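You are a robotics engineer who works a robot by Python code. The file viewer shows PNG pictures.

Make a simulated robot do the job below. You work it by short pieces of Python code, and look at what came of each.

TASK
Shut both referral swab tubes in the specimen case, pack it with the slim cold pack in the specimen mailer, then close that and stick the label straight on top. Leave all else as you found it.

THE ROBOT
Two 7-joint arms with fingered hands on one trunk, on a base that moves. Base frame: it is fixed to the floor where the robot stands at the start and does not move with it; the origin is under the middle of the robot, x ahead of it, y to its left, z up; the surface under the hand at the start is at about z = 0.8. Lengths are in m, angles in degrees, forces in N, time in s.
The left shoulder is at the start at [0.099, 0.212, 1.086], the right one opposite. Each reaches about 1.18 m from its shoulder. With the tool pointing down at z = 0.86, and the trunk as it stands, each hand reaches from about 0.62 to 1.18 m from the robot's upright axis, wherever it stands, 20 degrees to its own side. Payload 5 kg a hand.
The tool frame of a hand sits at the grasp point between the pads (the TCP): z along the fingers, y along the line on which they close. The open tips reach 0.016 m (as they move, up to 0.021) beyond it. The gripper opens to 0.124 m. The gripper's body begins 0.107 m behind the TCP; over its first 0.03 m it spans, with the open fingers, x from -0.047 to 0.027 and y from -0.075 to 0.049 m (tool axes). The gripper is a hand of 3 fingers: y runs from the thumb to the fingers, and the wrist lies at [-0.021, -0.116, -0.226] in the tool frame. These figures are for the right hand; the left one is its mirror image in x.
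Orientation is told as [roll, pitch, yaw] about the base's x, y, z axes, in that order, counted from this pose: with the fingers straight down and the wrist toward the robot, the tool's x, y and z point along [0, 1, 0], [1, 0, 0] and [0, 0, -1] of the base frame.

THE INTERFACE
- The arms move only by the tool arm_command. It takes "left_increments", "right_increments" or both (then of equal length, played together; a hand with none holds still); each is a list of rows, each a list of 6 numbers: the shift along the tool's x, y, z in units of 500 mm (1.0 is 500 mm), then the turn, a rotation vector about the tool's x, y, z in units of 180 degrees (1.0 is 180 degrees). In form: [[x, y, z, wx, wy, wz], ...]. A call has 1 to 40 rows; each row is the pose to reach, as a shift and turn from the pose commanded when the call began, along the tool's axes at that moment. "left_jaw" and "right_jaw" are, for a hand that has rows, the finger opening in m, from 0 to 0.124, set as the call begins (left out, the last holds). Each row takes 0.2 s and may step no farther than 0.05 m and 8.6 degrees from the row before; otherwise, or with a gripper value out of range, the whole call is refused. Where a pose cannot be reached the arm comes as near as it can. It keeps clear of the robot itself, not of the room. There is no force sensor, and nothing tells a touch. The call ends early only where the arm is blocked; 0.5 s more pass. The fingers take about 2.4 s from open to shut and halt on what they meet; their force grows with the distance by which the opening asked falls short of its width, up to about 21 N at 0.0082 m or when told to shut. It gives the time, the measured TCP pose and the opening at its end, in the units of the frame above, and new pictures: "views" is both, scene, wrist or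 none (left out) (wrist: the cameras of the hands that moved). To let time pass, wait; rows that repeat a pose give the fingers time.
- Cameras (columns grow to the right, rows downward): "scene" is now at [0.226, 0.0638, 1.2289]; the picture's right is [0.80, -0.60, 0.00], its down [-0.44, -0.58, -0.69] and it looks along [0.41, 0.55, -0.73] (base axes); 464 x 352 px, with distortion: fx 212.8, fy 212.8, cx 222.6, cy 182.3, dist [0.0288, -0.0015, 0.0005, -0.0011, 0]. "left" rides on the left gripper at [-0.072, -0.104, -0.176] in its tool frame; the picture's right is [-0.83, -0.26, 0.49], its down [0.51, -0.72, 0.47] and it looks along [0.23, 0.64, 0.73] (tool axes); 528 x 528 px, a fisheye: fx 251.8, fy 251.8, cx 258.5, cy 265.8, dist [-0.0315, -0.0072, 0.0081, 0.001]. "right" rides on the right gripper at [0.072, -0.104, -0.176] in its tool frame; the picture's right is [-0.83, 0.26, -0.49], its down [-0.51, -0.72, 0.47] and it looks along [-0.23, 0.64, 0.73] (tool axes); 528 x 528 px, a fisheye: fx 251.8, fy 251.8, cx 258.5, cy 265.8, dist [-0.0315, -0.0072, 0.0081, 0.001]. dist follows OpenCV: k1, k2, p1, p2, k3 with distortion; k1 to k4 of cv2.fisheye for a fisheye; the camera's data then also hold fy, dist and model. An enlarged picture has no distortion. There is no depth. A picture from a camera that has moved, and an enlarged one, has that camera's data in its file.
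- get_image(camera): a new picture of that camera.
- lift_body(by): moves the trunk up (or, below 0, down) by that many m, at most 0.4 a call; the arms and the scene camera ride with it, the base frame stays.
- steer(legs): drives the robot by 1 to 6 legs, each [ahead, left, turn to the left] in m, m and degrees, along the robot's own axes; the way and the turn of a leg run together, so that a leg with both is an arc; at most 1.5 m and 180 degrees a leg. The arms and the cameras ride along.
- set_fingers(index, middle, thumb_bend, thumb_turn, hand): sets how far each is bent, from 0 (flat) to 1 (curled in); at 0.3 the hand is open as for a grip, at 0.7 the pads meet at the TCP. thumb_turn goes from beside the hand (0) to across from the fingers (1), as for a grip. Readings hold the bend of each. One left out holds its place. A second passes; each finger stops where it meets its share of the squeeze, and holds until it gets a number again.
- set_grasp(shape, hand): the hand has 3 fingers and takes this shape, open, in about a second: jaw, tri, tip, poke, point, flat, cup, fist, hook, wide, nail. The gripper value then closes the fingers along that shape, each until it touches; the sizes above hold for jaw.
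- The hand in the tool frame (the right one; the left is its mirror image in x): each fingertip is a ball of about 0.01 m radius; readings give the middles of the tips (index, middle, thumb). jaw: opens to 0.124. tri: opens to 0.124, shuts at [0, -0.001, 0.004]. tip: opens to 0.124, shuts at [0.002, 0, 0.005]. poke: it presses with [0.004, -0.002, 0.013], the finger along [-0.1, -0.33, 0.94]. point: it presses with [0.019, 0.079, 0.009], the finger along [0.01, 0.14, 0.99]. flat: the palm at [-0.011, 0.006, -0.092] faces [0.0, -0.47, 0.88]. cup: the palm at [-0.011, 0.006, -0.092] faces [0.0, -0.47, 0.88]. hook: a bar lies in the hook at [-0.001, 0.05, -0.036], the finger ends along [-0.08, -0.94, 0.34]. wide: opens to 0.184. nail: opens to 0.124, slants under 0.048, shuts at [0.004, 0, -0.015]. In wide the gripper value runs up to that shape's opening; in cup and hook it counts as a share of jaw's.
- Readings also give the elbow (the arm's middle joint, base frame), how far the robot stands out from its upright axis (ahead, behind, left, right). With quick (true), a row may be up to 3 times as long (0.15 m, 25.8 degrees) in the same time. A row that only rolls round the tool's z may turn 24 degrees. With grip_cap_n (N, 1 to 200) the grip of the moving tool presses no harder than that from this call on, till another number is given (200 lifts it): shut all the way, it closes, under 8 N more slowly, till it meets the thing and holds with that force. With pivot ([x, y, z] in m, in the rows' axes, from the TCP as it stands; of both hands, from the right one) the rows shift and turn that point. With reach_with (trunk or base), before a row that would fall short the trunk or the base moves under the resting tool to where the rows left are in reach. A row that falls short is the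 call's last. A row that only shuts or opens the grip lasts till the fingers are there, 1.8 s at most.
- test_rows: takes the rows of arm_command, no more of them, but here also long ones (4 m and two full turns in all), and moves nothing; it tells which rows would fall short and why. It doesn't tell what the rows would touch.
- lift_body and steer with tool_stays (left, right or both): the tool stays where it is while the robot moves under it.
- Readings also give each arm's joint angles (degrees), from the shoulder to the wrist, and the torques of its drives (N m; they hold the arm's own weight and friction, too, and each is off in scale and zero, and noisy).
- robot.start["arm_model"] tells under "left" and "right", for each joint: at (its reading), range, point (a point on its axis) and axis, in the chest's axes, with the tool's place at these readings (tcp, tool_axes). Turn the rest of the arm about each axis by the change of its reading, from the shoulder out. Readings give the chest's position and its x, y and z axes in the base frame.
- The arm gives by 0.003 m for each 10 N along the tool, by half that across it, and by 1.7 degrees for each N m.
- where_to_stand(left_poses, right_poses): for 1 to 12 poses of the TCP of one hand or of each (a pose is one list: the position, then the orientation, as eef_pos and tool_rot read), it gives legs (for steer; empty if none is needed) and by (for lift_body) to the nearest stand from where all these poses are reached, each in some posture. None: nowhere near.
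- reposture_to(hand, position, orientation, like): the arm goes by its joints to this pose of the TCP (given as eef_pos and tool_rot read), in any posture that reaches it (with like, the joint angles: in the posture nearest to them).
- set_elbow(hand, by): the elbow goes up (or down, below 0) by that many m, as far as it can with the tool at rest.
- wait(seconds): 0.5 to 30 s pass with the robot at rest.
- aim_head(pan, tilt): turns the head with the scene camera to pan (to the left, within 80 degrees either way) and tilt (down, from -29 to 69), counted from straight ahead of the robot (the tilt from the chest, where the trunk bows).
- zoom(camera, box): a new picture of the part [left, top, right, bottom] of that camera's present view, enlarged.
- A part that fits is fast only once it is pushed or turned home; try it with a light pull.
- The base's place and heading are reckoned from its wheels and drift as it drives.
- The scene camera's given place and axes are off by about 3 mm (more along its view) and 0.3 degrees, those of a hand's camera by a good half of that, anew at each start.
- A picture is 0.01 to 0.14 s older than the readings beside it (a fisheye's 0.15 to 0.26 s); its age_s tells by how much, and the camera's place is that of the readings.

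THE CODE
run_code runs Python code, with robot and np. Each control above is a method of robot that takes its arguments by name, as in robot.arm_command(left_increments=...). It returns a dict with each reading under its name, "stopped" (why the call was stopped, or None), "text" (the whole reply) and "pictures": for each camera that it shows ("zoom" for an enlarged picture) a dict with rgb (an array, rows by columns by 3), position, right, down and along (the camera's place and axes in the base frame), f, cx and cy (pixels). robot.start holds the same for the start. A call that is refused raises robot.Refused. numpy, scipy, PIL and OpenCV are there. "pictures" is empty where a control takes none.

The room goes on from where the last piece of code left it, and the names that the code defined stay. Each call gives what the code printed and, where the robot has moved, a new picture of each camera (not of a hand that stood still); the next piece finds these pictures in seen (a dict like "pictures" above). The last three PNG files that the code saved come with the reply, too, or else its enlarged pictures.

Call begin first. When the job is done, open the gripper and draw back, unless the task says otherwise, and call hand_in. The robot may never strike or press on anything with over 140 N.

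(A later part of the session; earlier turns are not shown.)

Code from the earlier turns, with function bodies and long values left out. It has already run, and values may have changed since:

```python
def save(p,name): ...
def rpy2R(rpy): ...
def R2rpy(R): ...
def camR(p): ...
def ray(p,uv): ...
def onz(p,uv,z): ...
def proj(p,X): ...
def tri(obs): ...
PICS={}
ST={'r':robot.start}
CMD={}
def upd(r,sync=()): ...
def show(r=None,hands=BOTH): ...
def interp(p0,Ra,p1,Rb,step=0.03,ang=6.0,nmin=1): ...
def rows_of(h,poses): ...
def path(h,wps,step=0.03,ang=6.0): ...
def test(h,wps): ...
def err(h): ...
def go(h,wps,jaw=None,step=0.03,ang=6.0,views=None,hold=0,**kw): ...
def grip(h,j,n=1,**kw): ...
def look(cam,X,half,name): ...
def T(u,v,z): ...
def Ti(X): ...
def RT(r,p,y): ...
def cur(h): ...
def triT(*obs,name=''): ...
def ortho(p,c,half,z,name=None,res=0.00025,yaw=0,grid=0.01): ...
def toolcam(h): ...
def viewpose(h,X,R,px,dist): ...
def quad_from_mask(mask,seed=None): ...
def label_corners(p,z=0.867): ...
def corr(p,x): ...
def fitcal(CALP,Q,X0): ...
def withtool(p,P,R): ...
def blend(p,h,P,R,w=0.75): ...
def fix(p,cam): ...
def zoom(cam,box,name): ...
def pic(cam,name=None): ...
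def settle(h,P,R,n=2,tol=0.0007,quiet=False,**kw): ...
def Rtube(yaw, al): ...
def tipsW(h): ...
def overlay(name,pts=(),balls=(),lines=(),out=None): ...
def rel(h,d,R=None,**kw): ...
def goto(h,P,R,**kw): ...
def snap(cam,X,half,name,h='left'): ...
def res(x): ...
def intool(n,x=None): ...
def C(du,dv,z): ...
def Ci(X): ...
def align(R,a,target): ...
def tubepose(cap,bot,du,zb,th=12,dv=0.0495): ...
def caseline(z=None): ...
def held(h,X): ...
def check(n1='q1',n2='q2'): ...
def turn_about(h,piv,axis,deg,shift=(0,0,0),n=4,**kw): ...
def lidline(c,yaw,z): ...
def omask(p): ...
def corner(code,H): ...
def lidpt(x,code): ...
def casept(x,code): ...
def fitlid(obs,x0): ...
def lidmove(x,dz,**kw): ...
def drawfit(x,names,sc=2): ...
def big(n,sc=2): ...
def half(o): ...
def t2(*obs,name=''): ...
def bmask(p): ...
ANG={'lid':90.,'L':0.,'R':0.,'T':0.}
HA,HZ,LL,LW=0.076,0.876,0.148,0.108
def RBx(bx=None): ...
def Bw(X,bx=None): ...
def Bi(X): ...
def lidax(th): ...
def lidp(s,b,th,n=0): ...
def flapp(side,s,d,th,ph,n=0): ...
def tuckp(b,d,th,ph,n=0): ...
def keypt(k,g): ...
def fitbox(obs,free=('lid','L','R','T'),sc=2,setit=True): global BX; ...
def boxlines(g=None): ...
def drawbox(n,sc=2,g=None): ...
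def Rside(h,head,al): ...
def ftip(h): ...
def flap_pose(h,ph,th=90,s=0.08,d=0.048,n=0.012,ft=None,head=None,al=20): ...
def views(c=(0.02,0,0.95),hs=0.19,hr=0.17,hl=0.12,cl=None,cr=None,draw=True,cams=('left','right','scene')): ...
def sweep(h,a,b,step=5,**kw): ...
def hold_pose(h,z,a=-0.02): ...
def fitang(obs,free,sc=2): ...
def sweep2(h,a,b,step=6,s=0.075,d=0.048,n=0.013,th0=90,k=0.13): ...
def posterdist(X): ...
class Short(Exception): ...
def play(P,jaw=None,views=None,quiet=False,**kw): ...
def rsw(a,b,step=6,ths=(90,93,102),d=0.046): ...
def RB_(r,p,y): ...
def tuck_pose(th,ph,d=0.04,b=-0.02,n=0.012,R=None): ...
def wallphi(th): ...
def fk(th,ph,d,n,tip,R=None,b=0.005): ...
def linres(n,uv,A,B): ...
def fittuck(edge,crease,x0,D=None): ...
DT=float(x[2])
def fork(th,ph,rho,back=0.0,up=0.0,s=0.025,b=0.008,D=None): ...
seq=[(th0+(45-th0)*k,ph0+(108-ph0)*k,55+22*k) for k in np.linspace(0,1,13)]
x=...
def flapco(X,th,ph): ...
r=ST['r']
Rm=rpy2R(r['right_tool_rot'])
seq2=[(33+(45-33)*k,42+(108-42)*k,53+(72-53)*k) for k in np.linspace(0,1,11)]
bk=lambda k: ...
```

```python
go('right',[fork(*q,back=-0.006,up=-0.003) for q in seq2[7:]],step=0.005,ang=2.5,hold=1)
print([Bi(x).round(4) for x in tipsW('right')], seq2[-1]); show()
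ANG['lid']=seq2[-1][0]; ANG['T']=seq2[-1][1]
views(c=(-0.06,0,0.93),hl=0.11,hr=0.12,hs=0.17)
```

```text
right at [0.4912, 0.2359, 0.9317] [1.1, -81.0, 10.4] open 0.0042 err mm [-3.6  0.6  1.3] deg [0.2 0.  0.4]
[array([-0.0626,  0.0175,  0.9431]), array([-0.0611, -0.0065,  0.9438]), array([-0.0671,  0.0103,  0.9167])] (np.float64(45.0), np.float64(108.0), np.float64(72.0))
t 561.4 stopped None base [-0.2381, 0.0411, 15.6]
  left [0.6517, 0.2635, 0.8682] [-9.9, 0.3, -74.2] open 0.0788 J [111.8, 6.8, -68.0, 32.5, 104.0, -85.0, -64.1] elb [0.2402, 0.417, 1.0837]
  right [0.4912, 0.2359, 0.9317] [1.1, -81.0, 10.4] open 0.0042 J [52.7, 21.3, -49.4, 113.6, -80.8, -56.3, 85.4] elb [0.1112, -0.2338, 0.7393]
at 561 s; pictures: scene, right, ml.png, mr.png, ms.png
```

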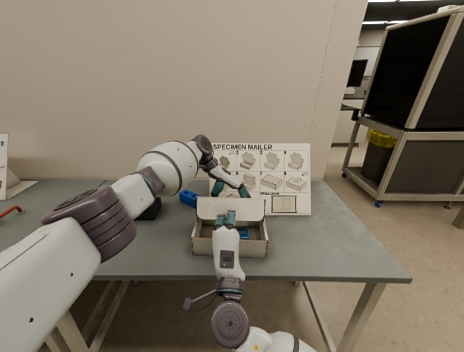

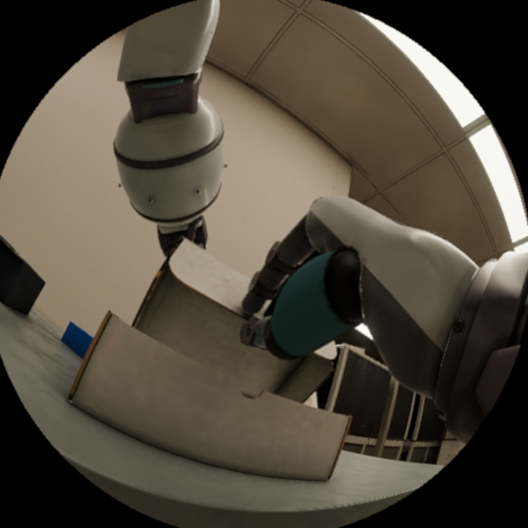

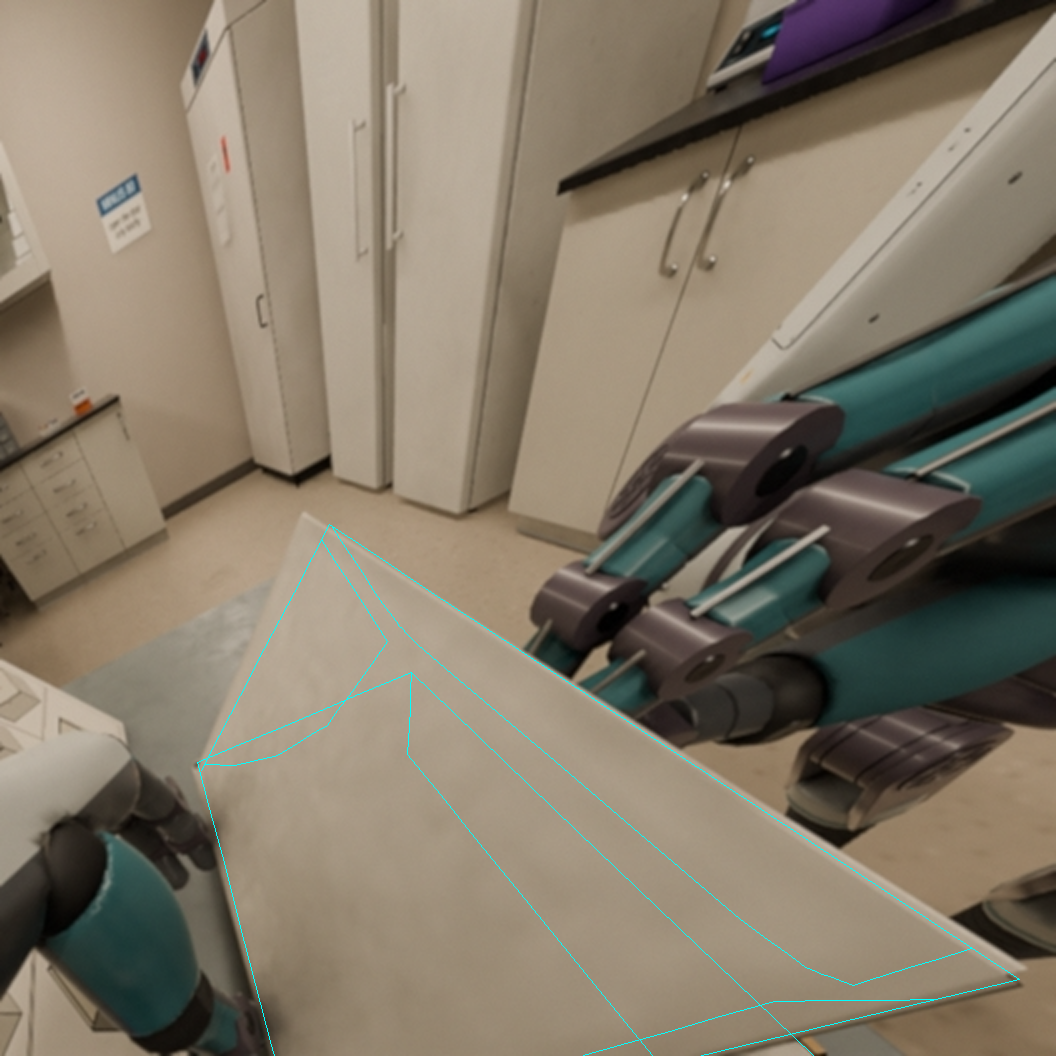

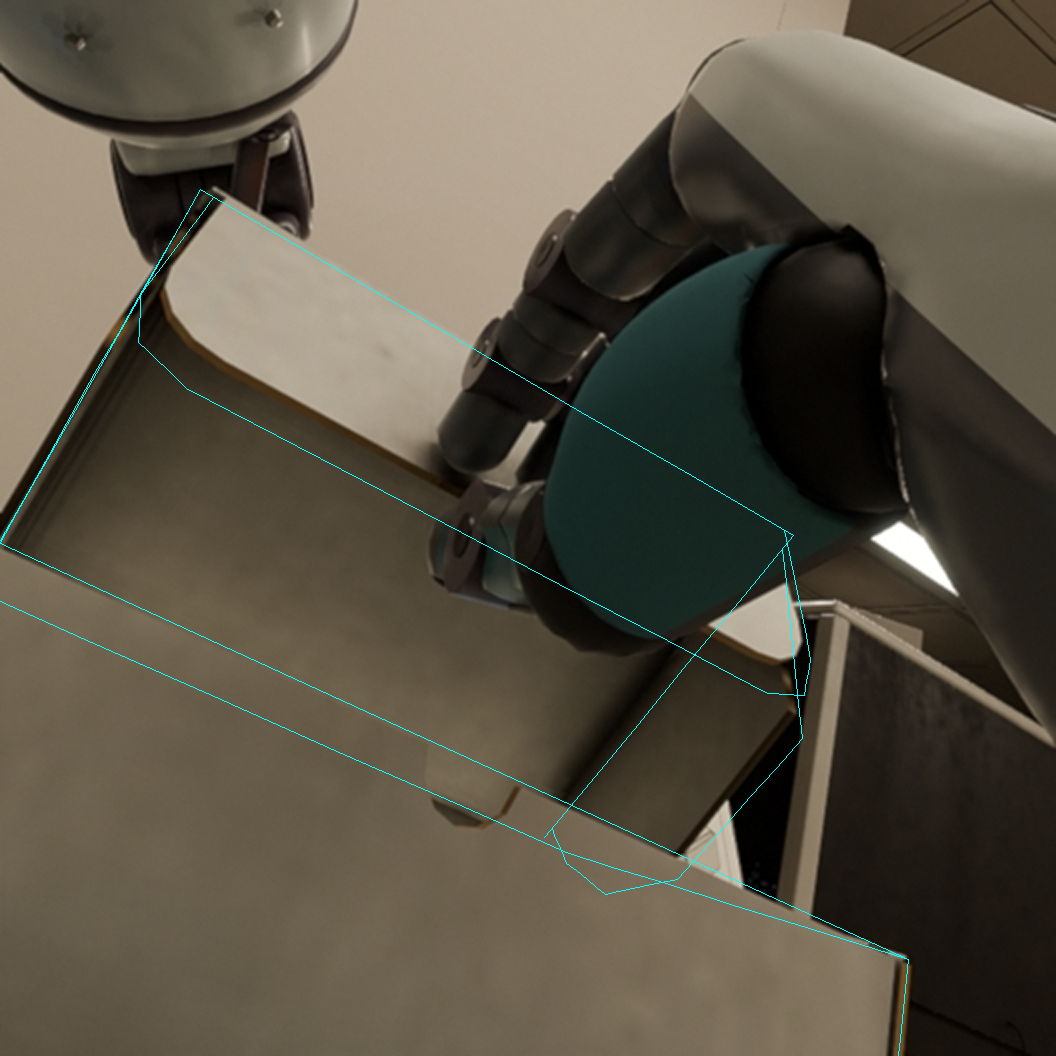

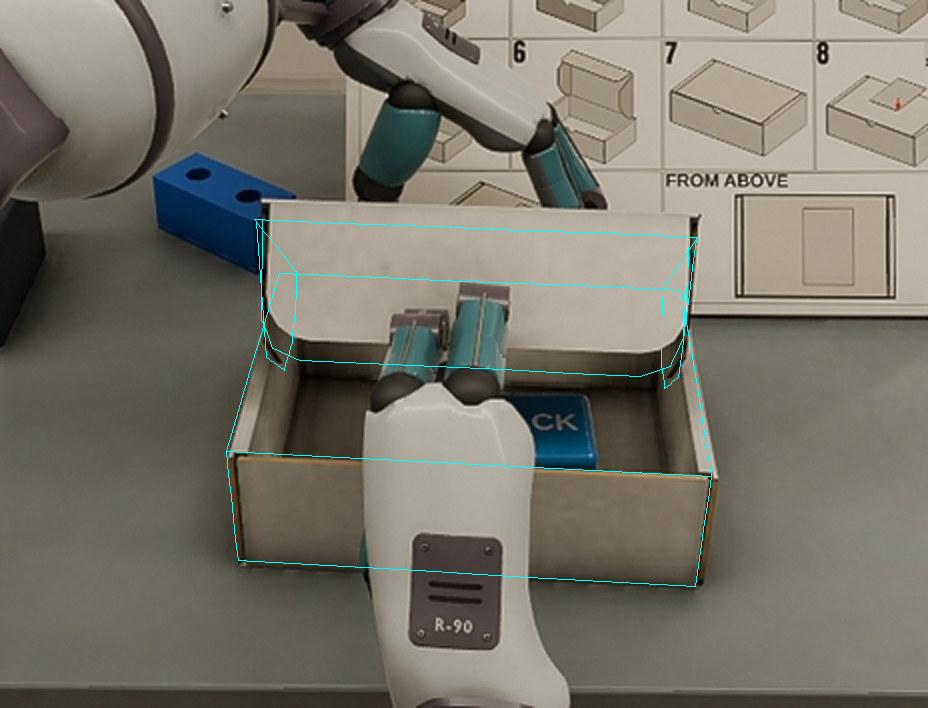

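```python
ANG['lid']=49.5
fitbox({'ms':{'ftL':(233,453),'ftR':(717,477),'fbR':(702,584),'fbL':(243,563),'lidL':(262,201),'lidR':(700,216)},
        'mr':{'ftR':(910,961),'lidL':(212,189),'notchR':(517,787)},
        'ml':{'btR':(195,764),'lidL':(1024,969),'lidR':(303,514)}},free=('lid',))
x=fittuck([('mr',(250,381),0),('mr',(450,487),0),('mr',(730,637),0),('ms',(320,340),0),('ms',(620,353),0)],
          [('mr',(212,189)),('ms',(262,201)),('ms',(700,216)),('ml',(303,514)),('ml',(1024,969))],[49,110,0.0677],D=DT)
print([flapco(X,x[0],x[1]) for X in tipsW('right')], Bi(Bw(tuckp(0,DT,x[0],x[1]))),[Bi(X).round(4) for X in tipsW('right')])
ANG['lid'],ANG['T']=x[:2]; drawbox('mr'); drawbox('ms')
```

```text
box [ 0.6033  0.0801 -3.4293] {'lid': 49.0, 'L': 96.0, 'R': 95.2, 'T': 108.0} rms mm 1.0 max 2.9
th,ph,D [ 48.9224 108.2879   0.066 ] res [ 0.   0.6 -0.1 -0.7 -1.   0.3  2.  -0.3  0.7 -0.2 -0.4]
[(0.0591, 0.0125), (0.0579, 0.0119), (0.0842, 0.003)] [-0.0558 -0.      0.9293] [array([-0.0621,  0.02  ,  0.9431]), array([-0.061 , -0.004 ,  0.9438]), array([-0.0667,  0.0129,  0.9167])]
at 561 s; pictures: mr.png, ms.png
```

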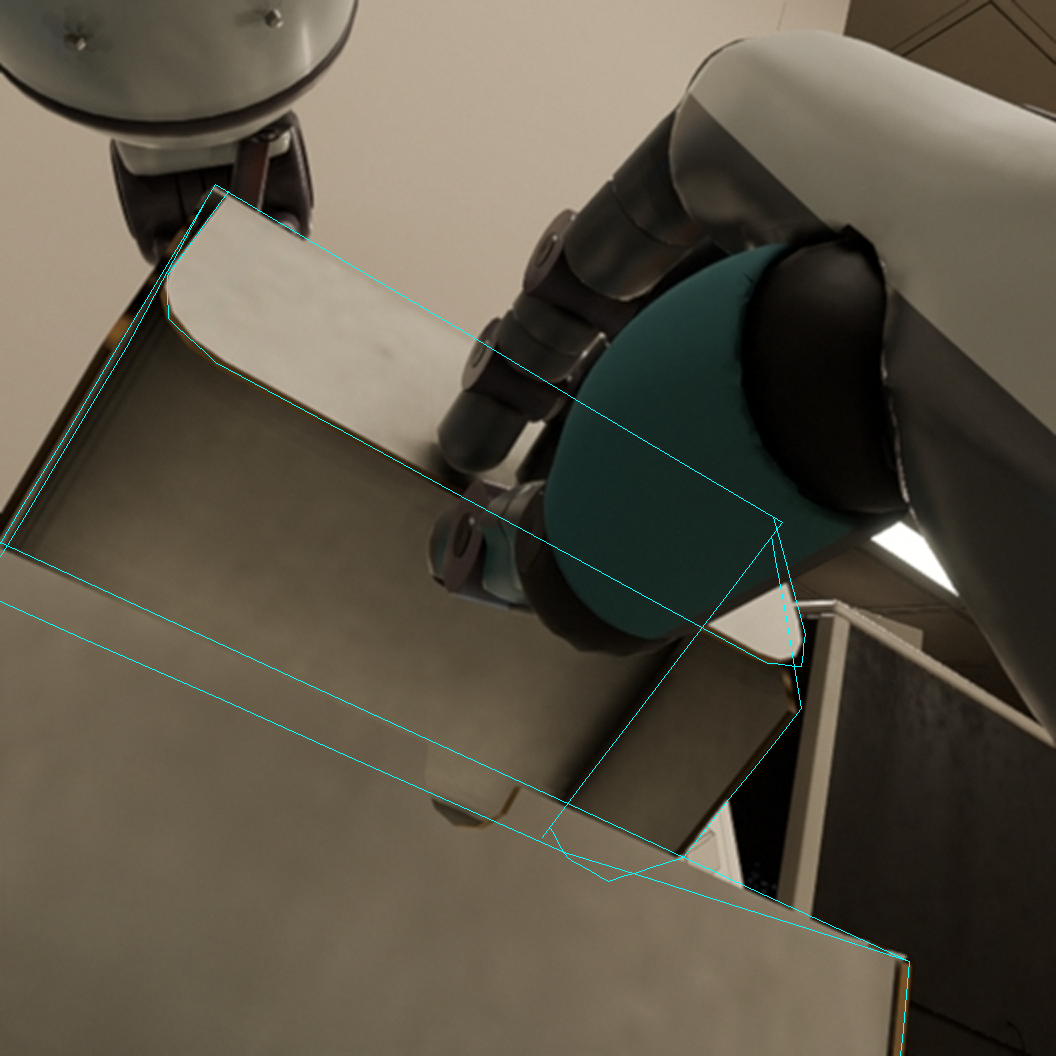

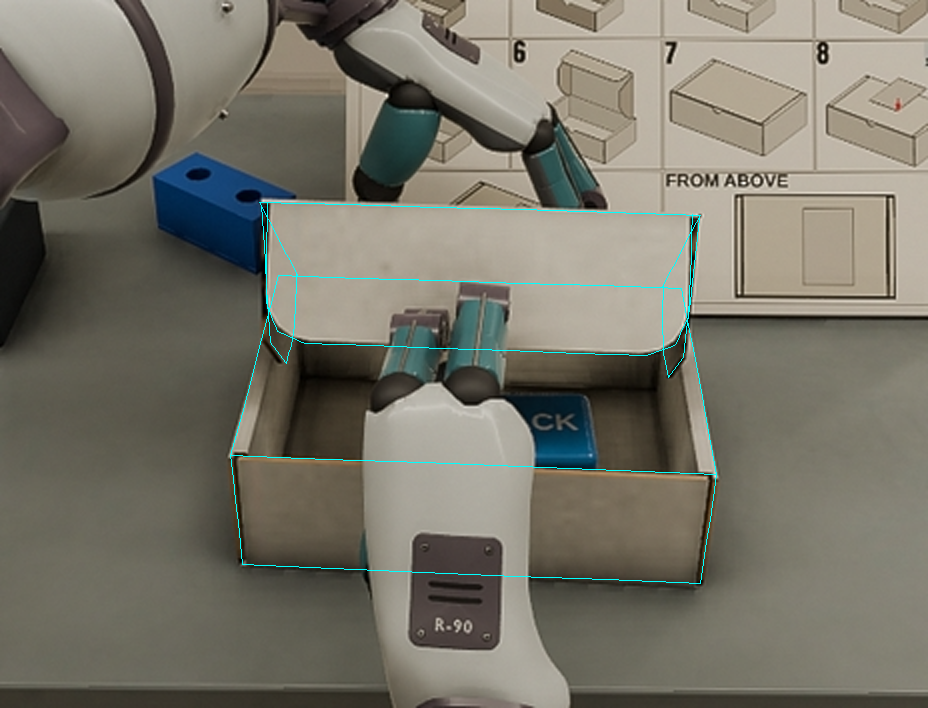

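```python
r=ST['r']; Rm=rpy2R(r['right_tool_rot']); P0=np.array(r['right_eef_pos'])
def toolpt(n,uv,x):
    p=PICS[n]; q=(np.array(uv)+0.5)/2-0.5
    d=p['right']*(q[0]-p['cx'])/p['f']+p['down']*(q[1]-p['cy'])/p['f']+p['along']
    o=Rm.T@(p['position']-P0); d=Rm.T@d; return (o+d*(x-o[0])/d[0]).round(4)
print('mid PIP',toolpt('ml',(787,468),-0.005),'mid DIP',toolpt('ml',(612,620),-0.007))
print('idx PIP',toolpt('ml',(893,560),0.02),'idx DIP',toolpt('ml',(705,668),0.018))
print({k:v for k,v in r.items() if 'bend' in k or 'finger' in k})
```

```text
mid PIP [-0.005   0.0485 -0.0413] mid DIP [-0.007   0.0273 -0.01  ]
idx PIP [ 0.02    0.0298 -0.0476] idx DIP [ 0.018   0.0194 -0.0162]
{'left_bend': [0.44, 0.44, 0.45, 0.99], 'left_fingertips': [[-0.0089, 0.0503, 0.0058], [0.0165, 0.0501, 0.0044], [-0.0005, -0.0507, 0.0035]], 'right_bend': [0.69, 0.68, 0.69, 1.0], 'right_fingertips': [[0.0082, 0.0121, 0.0038], [-0.0158, 0.0131, 0.005], [0.0009, -0.0147, 0.0034]]}
at 561 s; pictures: none, as the robot has not moved
```

```python
FT=np.array([-0.004,0.0126,0.0045])
p,R=CMD['right']; Fc=Bi(p+R@FT); Fm=Bi(P0+Rm@FT); print(Fc,Fm)
off=Fc-Fm
def arcpose(al,pitch,r=0.153):
    a=np.radians(al); F=np.array([HA-r*np.cos(a),Fm[1],HZ+r*np.sin(a)])+off
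    R=RB_(0,pitch,0); return Bw(F)-R@FT,R
w=[arcpose(al,pt) for al,pt in zip(np.linspace(26,13.5,9)[1:],np.linspace(-81,-48,9)[1:])]
print(test('right',w+[arcpose(3.6,-46)]))
go('right',w,step=0.004,ang=2.5,hold=1)
print([Bi(X).round(4) for X in tipsW('right')])
ANG['lid']=34; ANG['T']=108
views(c=(-0.06,0,0.91),hl=0.11,hr=0.12,hs=0.17)
```

```text
[-0.0581  0.0065  0.9422] [-0.0614  0.0078  0.9434]
every row is in reach
right fingertips at the last pose, as now bent (base frame): [[0.482, 0.241, 0.885], [0.488, 0.218, 0.885], [0.466, 0.23, 0.867]]
right at [0.4759, 0.233, 0.9049] [0.5, -47.8, 12.1] open 0.0067 err mm [-2.5  1.4  0.8] deg [0.3 0.3 0.4]
[array([-0.0711,  0.0202,  0.9105]), array([-0.0723, -0.0038,  0.9115]), array([-0.0905,  0.0122,  0.8925])]
at 565 s; pictures: scene, right, left, ml.png, mr.png, ms.png
```

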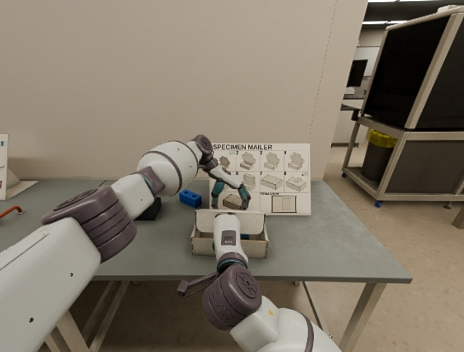

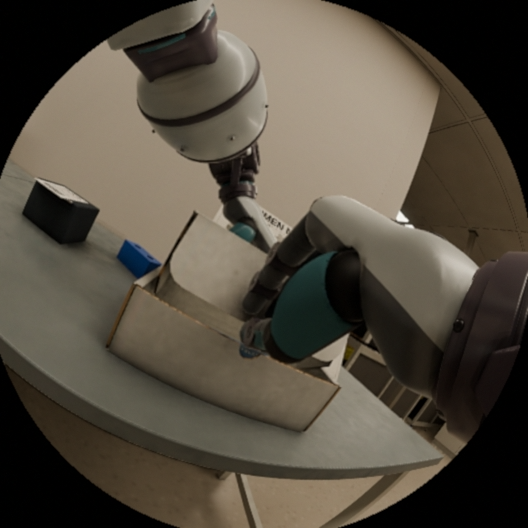

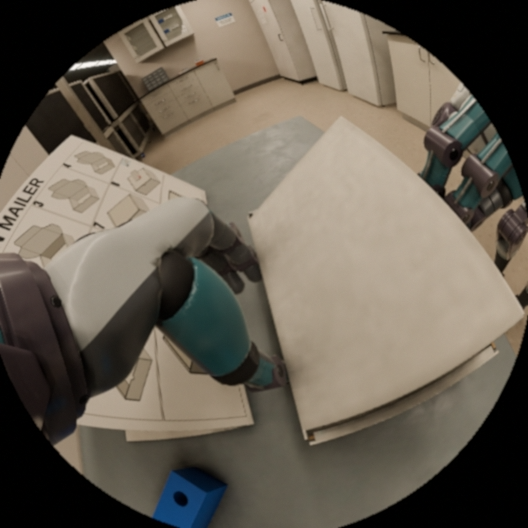

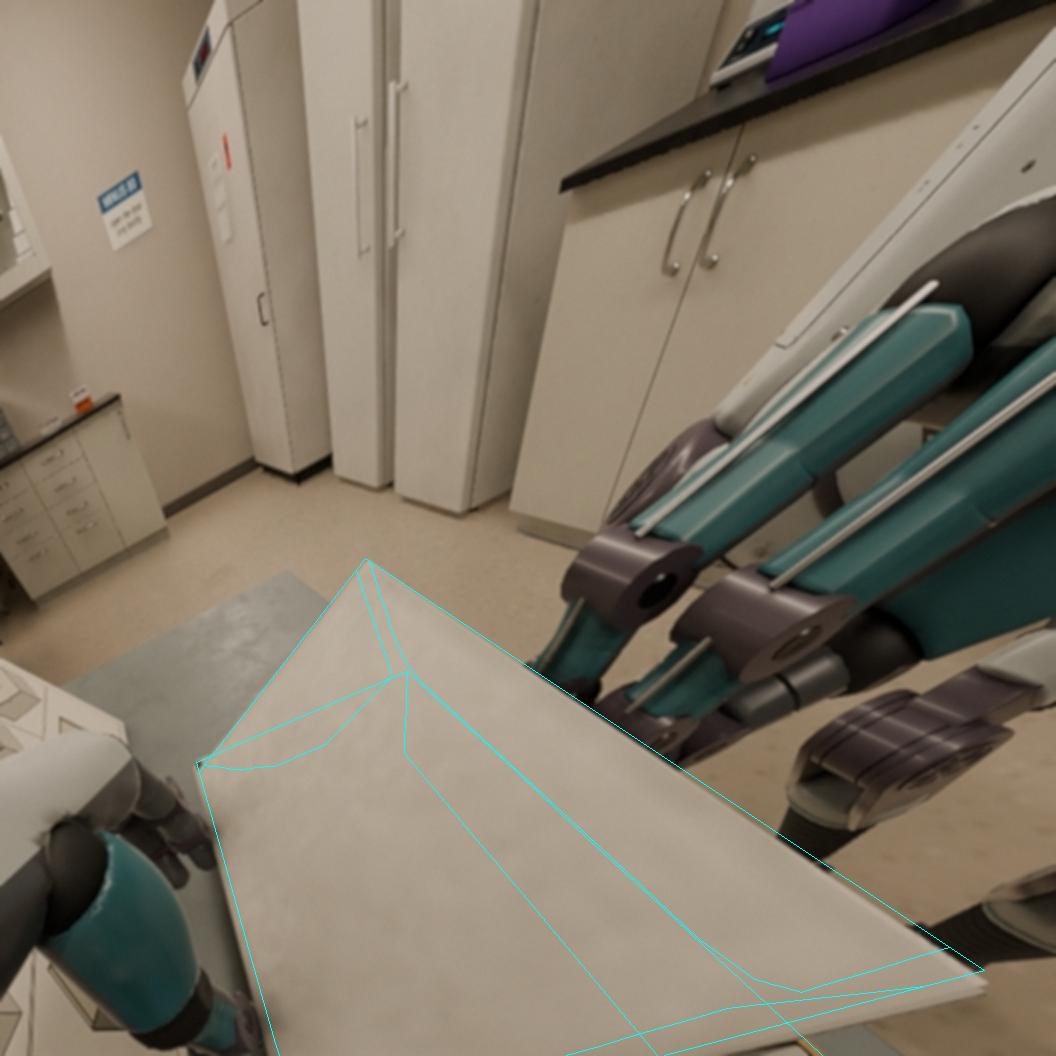

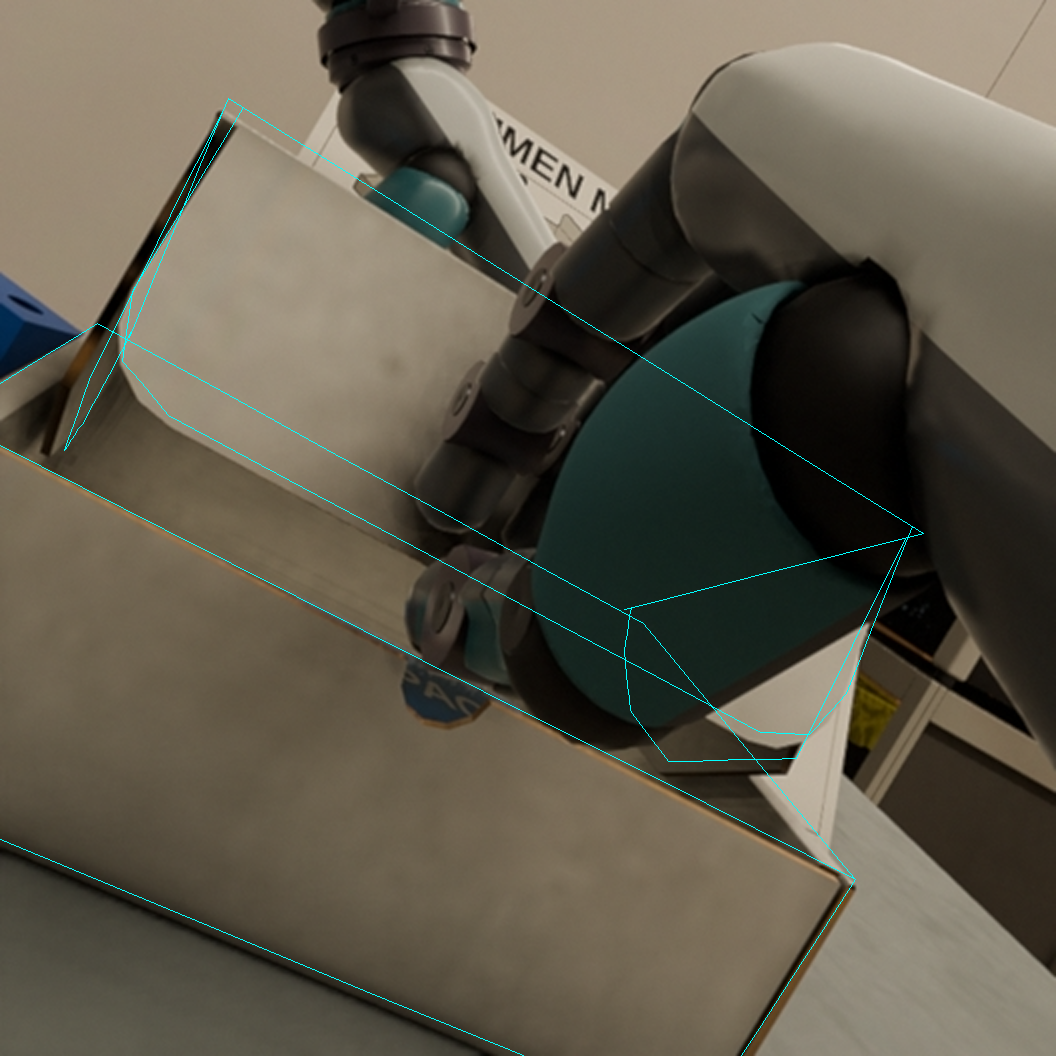

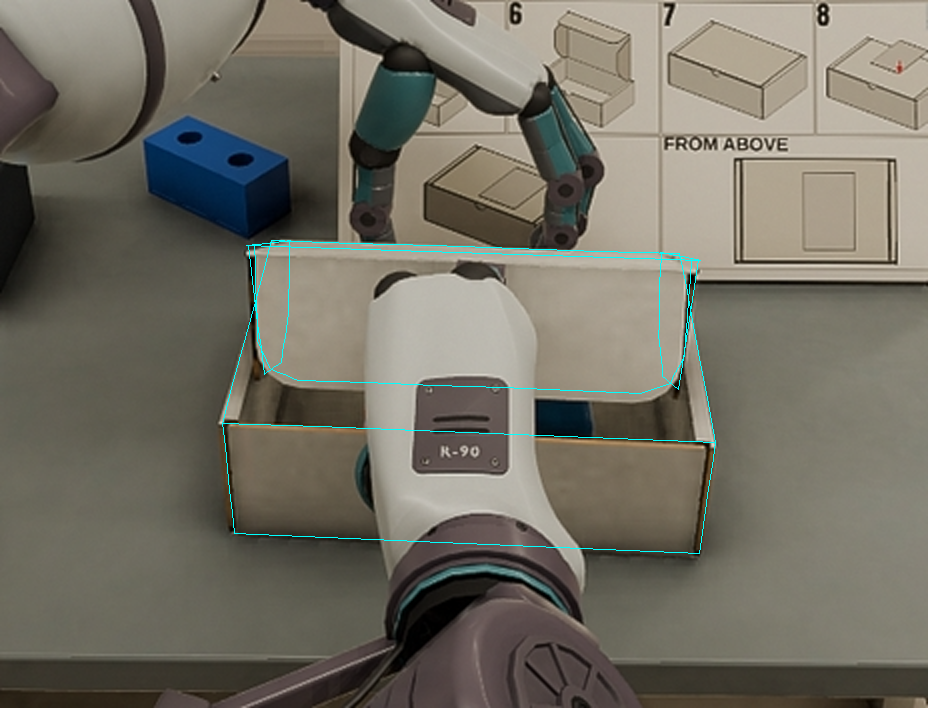

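```python
ANG['lid']=33
fitbox({'ms':{'ftL':(219,421),'ftR':(713,444),'fbR':(698,555),'fbL':(230,533),'lidL':(246,253),'lidR':(699,270)},
        'mr':{'ftR':(856,884),'lidL':(219,113)},
        'ml':{'btR':(195,764),'lidL':(986,985),'lidR':(367,560)}},free=('lid',))
x=fittuck([('mr',(230,459),0.0015),('mr',(410,553),0.0015),('mr',(730,729),0.0015),('ms',(320,390),0.0015),('ms',(620,403),0.0015)],
          [('mr',(219,113)),('ms',(246,253)),('ms',(699,270)),('ml',(367,560)),('ml',(986,985))],[33,108,0.0677],D=DT)
print([flapco(X,x[0],x[1]) for X in tipsW('right')], Bi(Bw(tuckp(0,DT,x[0],x[1]))),[Bi(X).round(4) for X in tipsW('right')])
for th in (28,26,24,22): print(th, tuckp(0,DT,th,x[1],0.0015).round(4))
```

```text
box [ 0.6028  0.0811 -3.5263] {'lid': 32.6, 'L': 96.0, 'R': 95.2, 'T': 108.0} rms mm 1.1 max 2.8
th,ph,D [ 32.5079 104.4788   0.066 ] res [ 0.  -0.8 -1.2 -0.1 -0.6  0.1  1.  -0.2  0.6 -0.  -2.6]
[(0.0495, 0.0067), (0.049, 0.0081), (0.0727, 0.0196)] [-0.0698 -0.      0.8911] [array([-0.0705,  0.0191,  0.9105]), array([-0.0717, -0.0048,  0.9115]), array([-0.09  ,  0.0111,  0.8925])]
28 [-0.072  0.     0.88 ]
26 [-0.072   0.      0.8748]
24 [-0.0719  0.      0.8696]
22 [-0.0716  0.      0.8645]
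at 565 s; pictures: none, as the robot has not moved
```

```python
w=[arcpose(13.5,-47,0.1505)]+[arcpose(al,-46,0.1505) for al in (11,9,7,5.5,4.5)]
go('right',w,step=0.003,ang=2.5,hold=1)
print([Bi(X).round(4) for X in tipsW('right')])
ANG['lid']=24; ANG['T']=108
views(c=(-0.06,0,0.89),hl=0.11,hr=0.12,hs=0.15,draw=False)
```

```text
right at [0.4719, 0.231, 0.8828] [0.4, -46.1, 11.9] open 0.0065 err mm [-4.2 -1.3  2.2] deg [ 0.3 -0.   0.2]
[array([-0.0749,  0.0183,  0.8888]), array([-0.0759, -0.006 ,  0.8891]), array([-0.0947,  0.01  ,  0.8706])]
at 568 s; pictures: scene, right, left, ml.png, mr.png, ms.png
```

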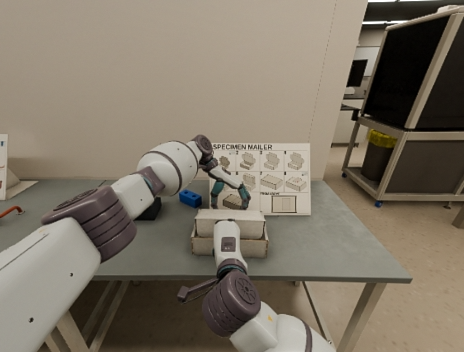

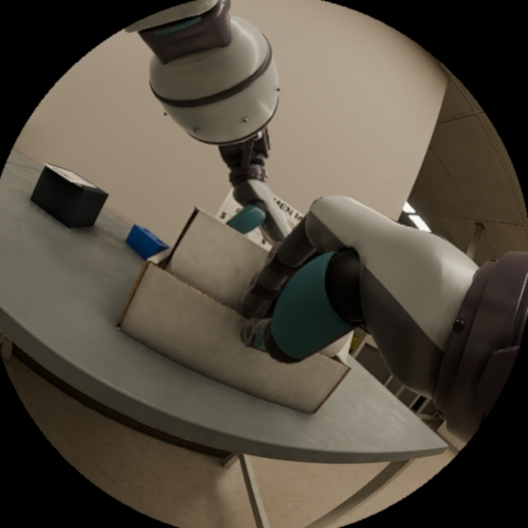

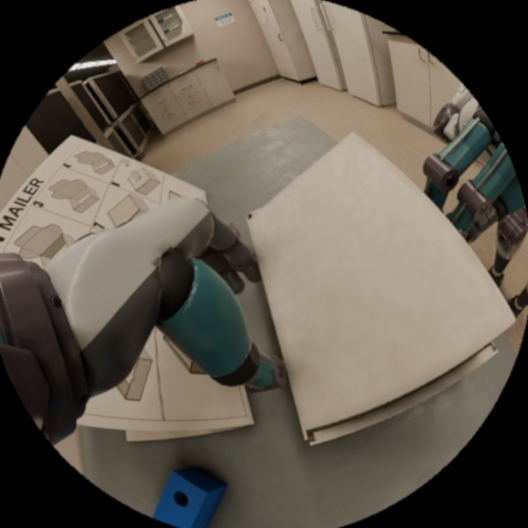

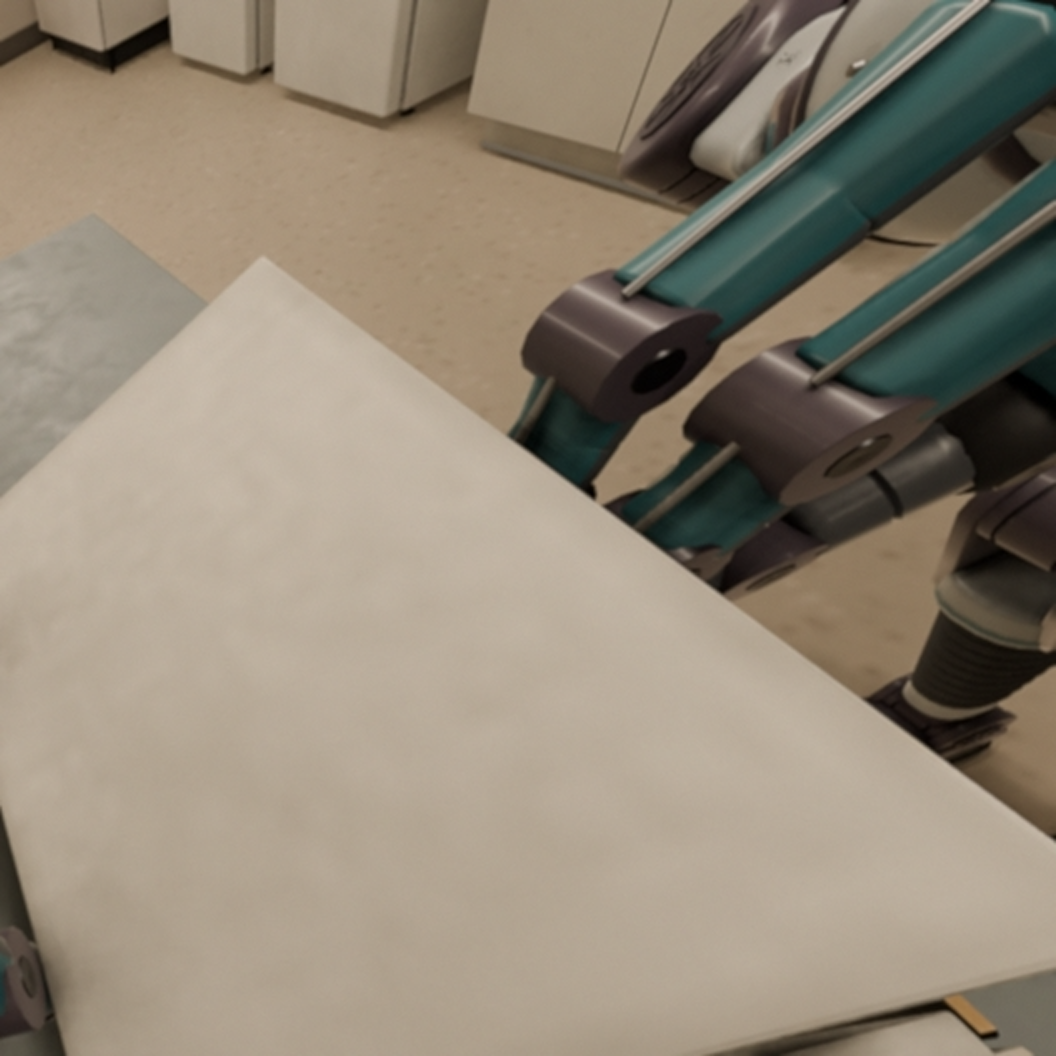

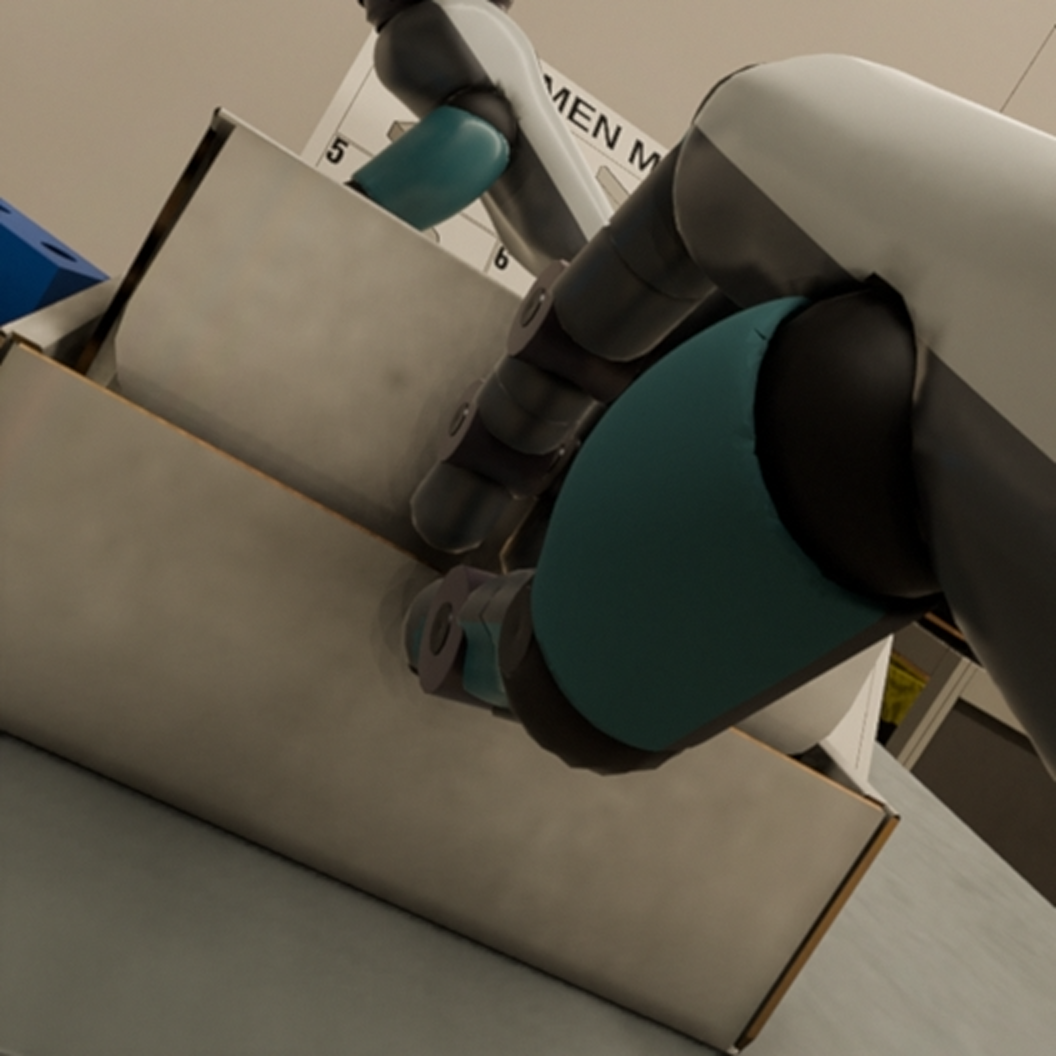

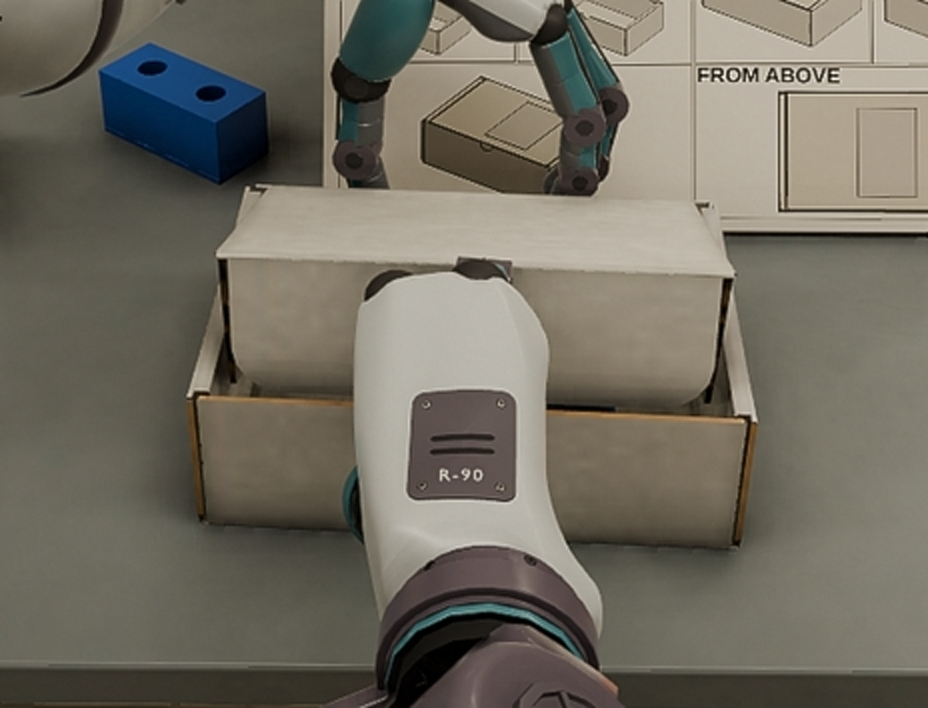

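```python
fitbox({'ms':{'ftL':(188,393),'ftR':(758,419),'fbR':(741,547),'fbL':(201,521),'lidL':(217,256),'lidR':(735,275),'btL':(245,186),'btR':(715,204)},
        'mr':{'ftR':(900,818),'lidL':(217,110),'fbR':(738,1053)},
        'ml':{'lidR':(264,258)}},free=('lid',))
print(tuckp(0,DT,ANG['lid'],108))
go('right',[arcpose(3.3,-46,0.1510)],step=0.002,hold=1)
print([Bi(X).round(4) for X in tipsW('right')])
views(c=(-0.06,0,0.89),hl=0.11,hr=0.12,hs=0.15,draw=True,cams=('scene',))
```

```text
box [ 0.6031  0.0798 -3.5048] {'lid': 23.4, 'L': 96.0, 'R': 95.2, 'T': 108.0} rms mm 0.8 max 1.9
[-0.0662  0.      0.8674]
right at [0.4727, 0.2316, 0.8813] [0.4, -46.1, 12.0] open 0.0061 err mm [-3.4  0.7  3.8] deg [ 0.3 -0.   0.3]
[array([-0.0743,  0.0201,  0.8873]), array([-0.0739, -0.0029,  0.8867]), array([-0.0941,  0.0117,  0.8691])]
at 569 s; pictures: scene, ms.png
```

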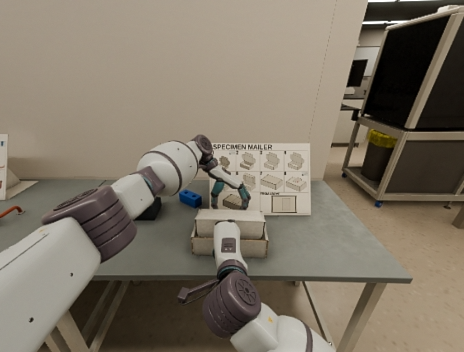

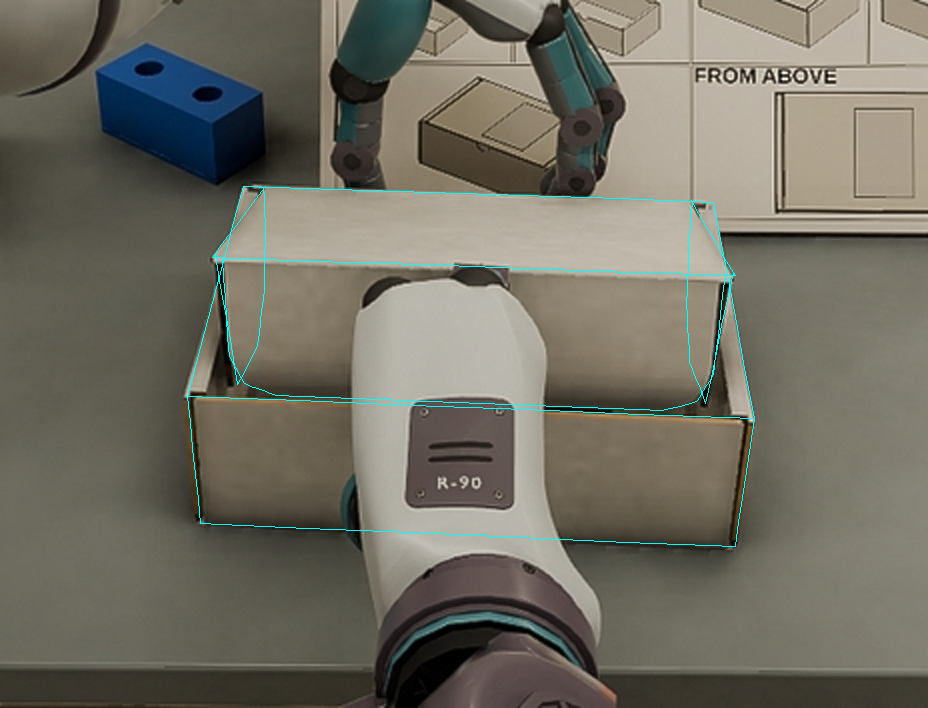

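```python
TT=np.array([0.0005,-0.014,0.0035])
def thp(a,z,pitch,b=0.005): R=RB_(0,pitch,0); return Bw([a,b,z])-R@TT,R
p,R=CMD['right']
w=[(p+RBx()@np.array([-0.010,0,0.001]),R),(p+RBx()@np.array([-0.022,0,0.004]),R),thp(-0.112,0.958,-36),thp(-0.052,0.96,-34)]
print(test('right',w+[thp(-0.058,0.888,-34)]))
go('right',w[:2],step=0.005,quiet=True)
go('right',w[2:],step=0.025,ang=6)
look('right',Bw([-0.06,0,0.89]),0.12,'a'); big('a')
look('scene',Bw([-0.03,0,0.88]),0.15,'b'); drawbox('b')
```

```text
every row is in reach
right fingertips at the last pose, as now bent (base frame): [[0.522, 0.244, 0.903], [0.526, 0.221, 0.903], [0.5, 0.231, 0.889]]
right at [0.5174, 0.2333, 0.9722] [0.2, -33.7, 11.9] open 0.0063 err mm [-0.1 -0.3  1.5] deg [0.1 0.3 0. ]
at 572 s; pictures: scene, right, a.png, b.png
```

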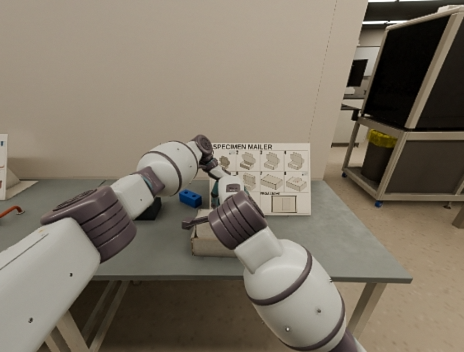

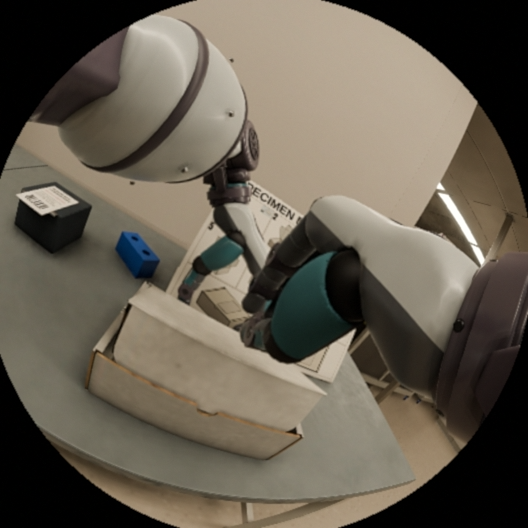

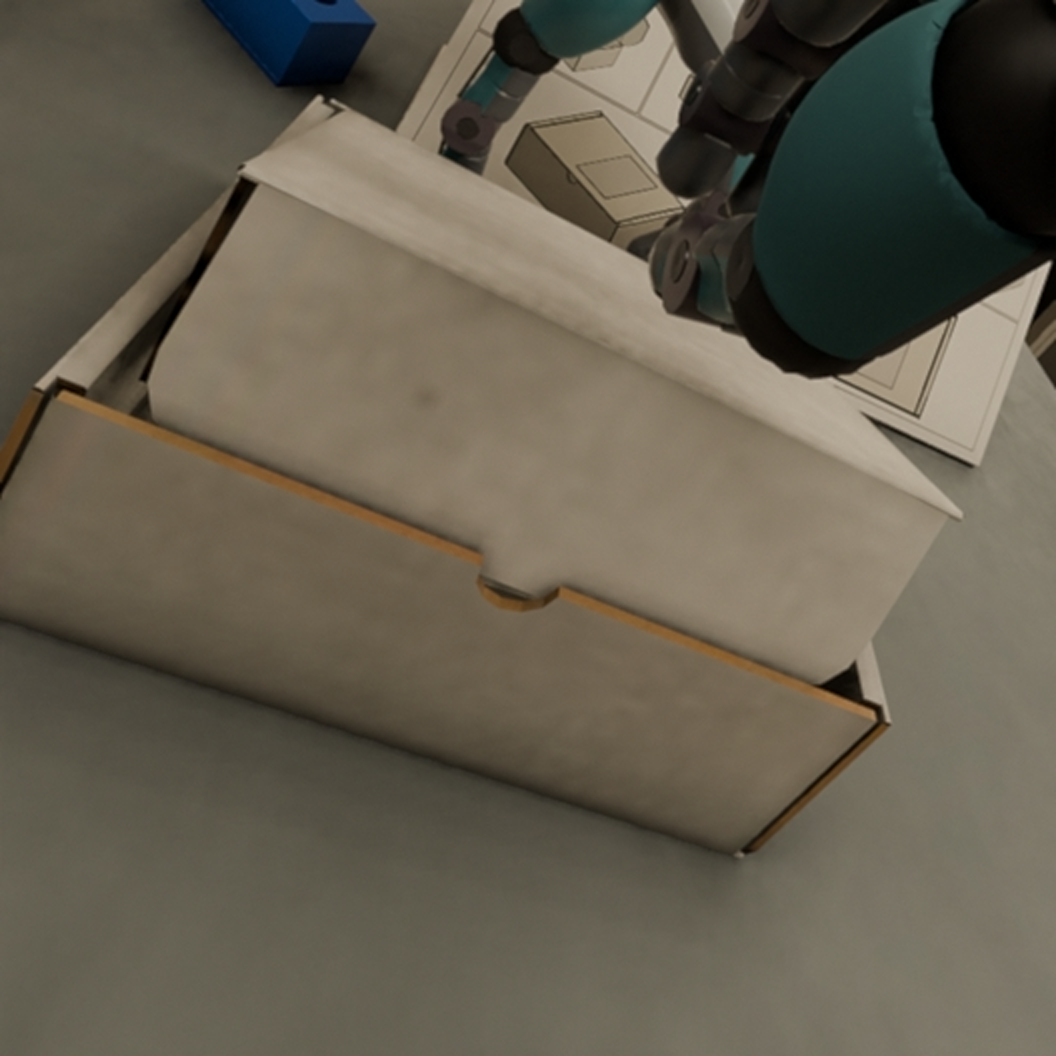

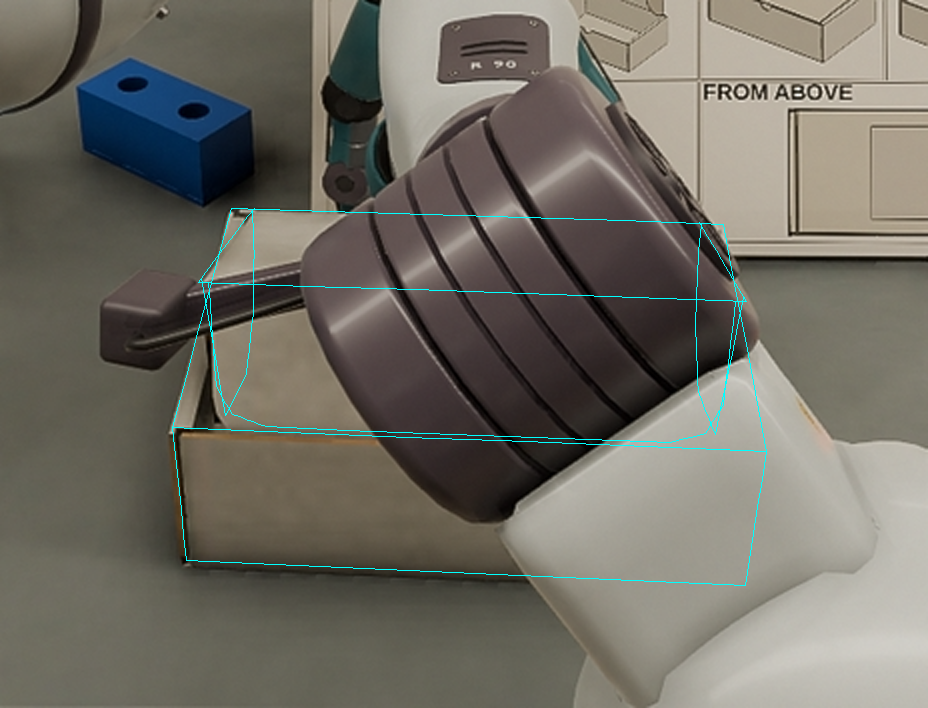

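```python
go('right',[thp(-0.052,0.942,-34),thp(-0.056,0.915,-34),thp(-0.059,0.8905,-34)],step=0.006,hold=1)
print([Bi(X).round(4) for X in tipsW('right')]); show()
ANG['lid']=1.5; ANG['T']=91
views(c=(-0.04,0,0.87),hl=0.13,hr=0.13,hs=0.15,draw=False)
```

```text
right at [0.5097, 0.2323, 0.9025] [0.1, -33.9, 12.0] open 0.005 err mm [-0.9  0.1  1.3] deg [0.1 0.1 0.1]
[array([-0.0377,  0.0128,  0.9052]), array([-0.0368, -0.0103,  0.9051]), array([-0.0597,  0.0046,  0.8913])]
t 575.4 stopped None base [-0.2381, 0.0411, 15.6]
  left [0.6505, 0.2637, 0.8667] [-9.9, 0.4, -74.2] open 0.0796 J [111.9, 7.0, -68.0, 32.9, 104.0, -85.0, -63.8] elb [0.2363, 0.4192, 1.0815]
  right [0.5097, 0.2323, 0.9025] [0.1, -33.9, 12.0] open 0.005 J [61.2, 14.4, -38.0, 120.7, -18.2, -81.4, 42.2] elb [0.1649, -0.1662, 0.7636]
at 575 s; pictures: scene, right, ml.png, mr.png, ms.png
```

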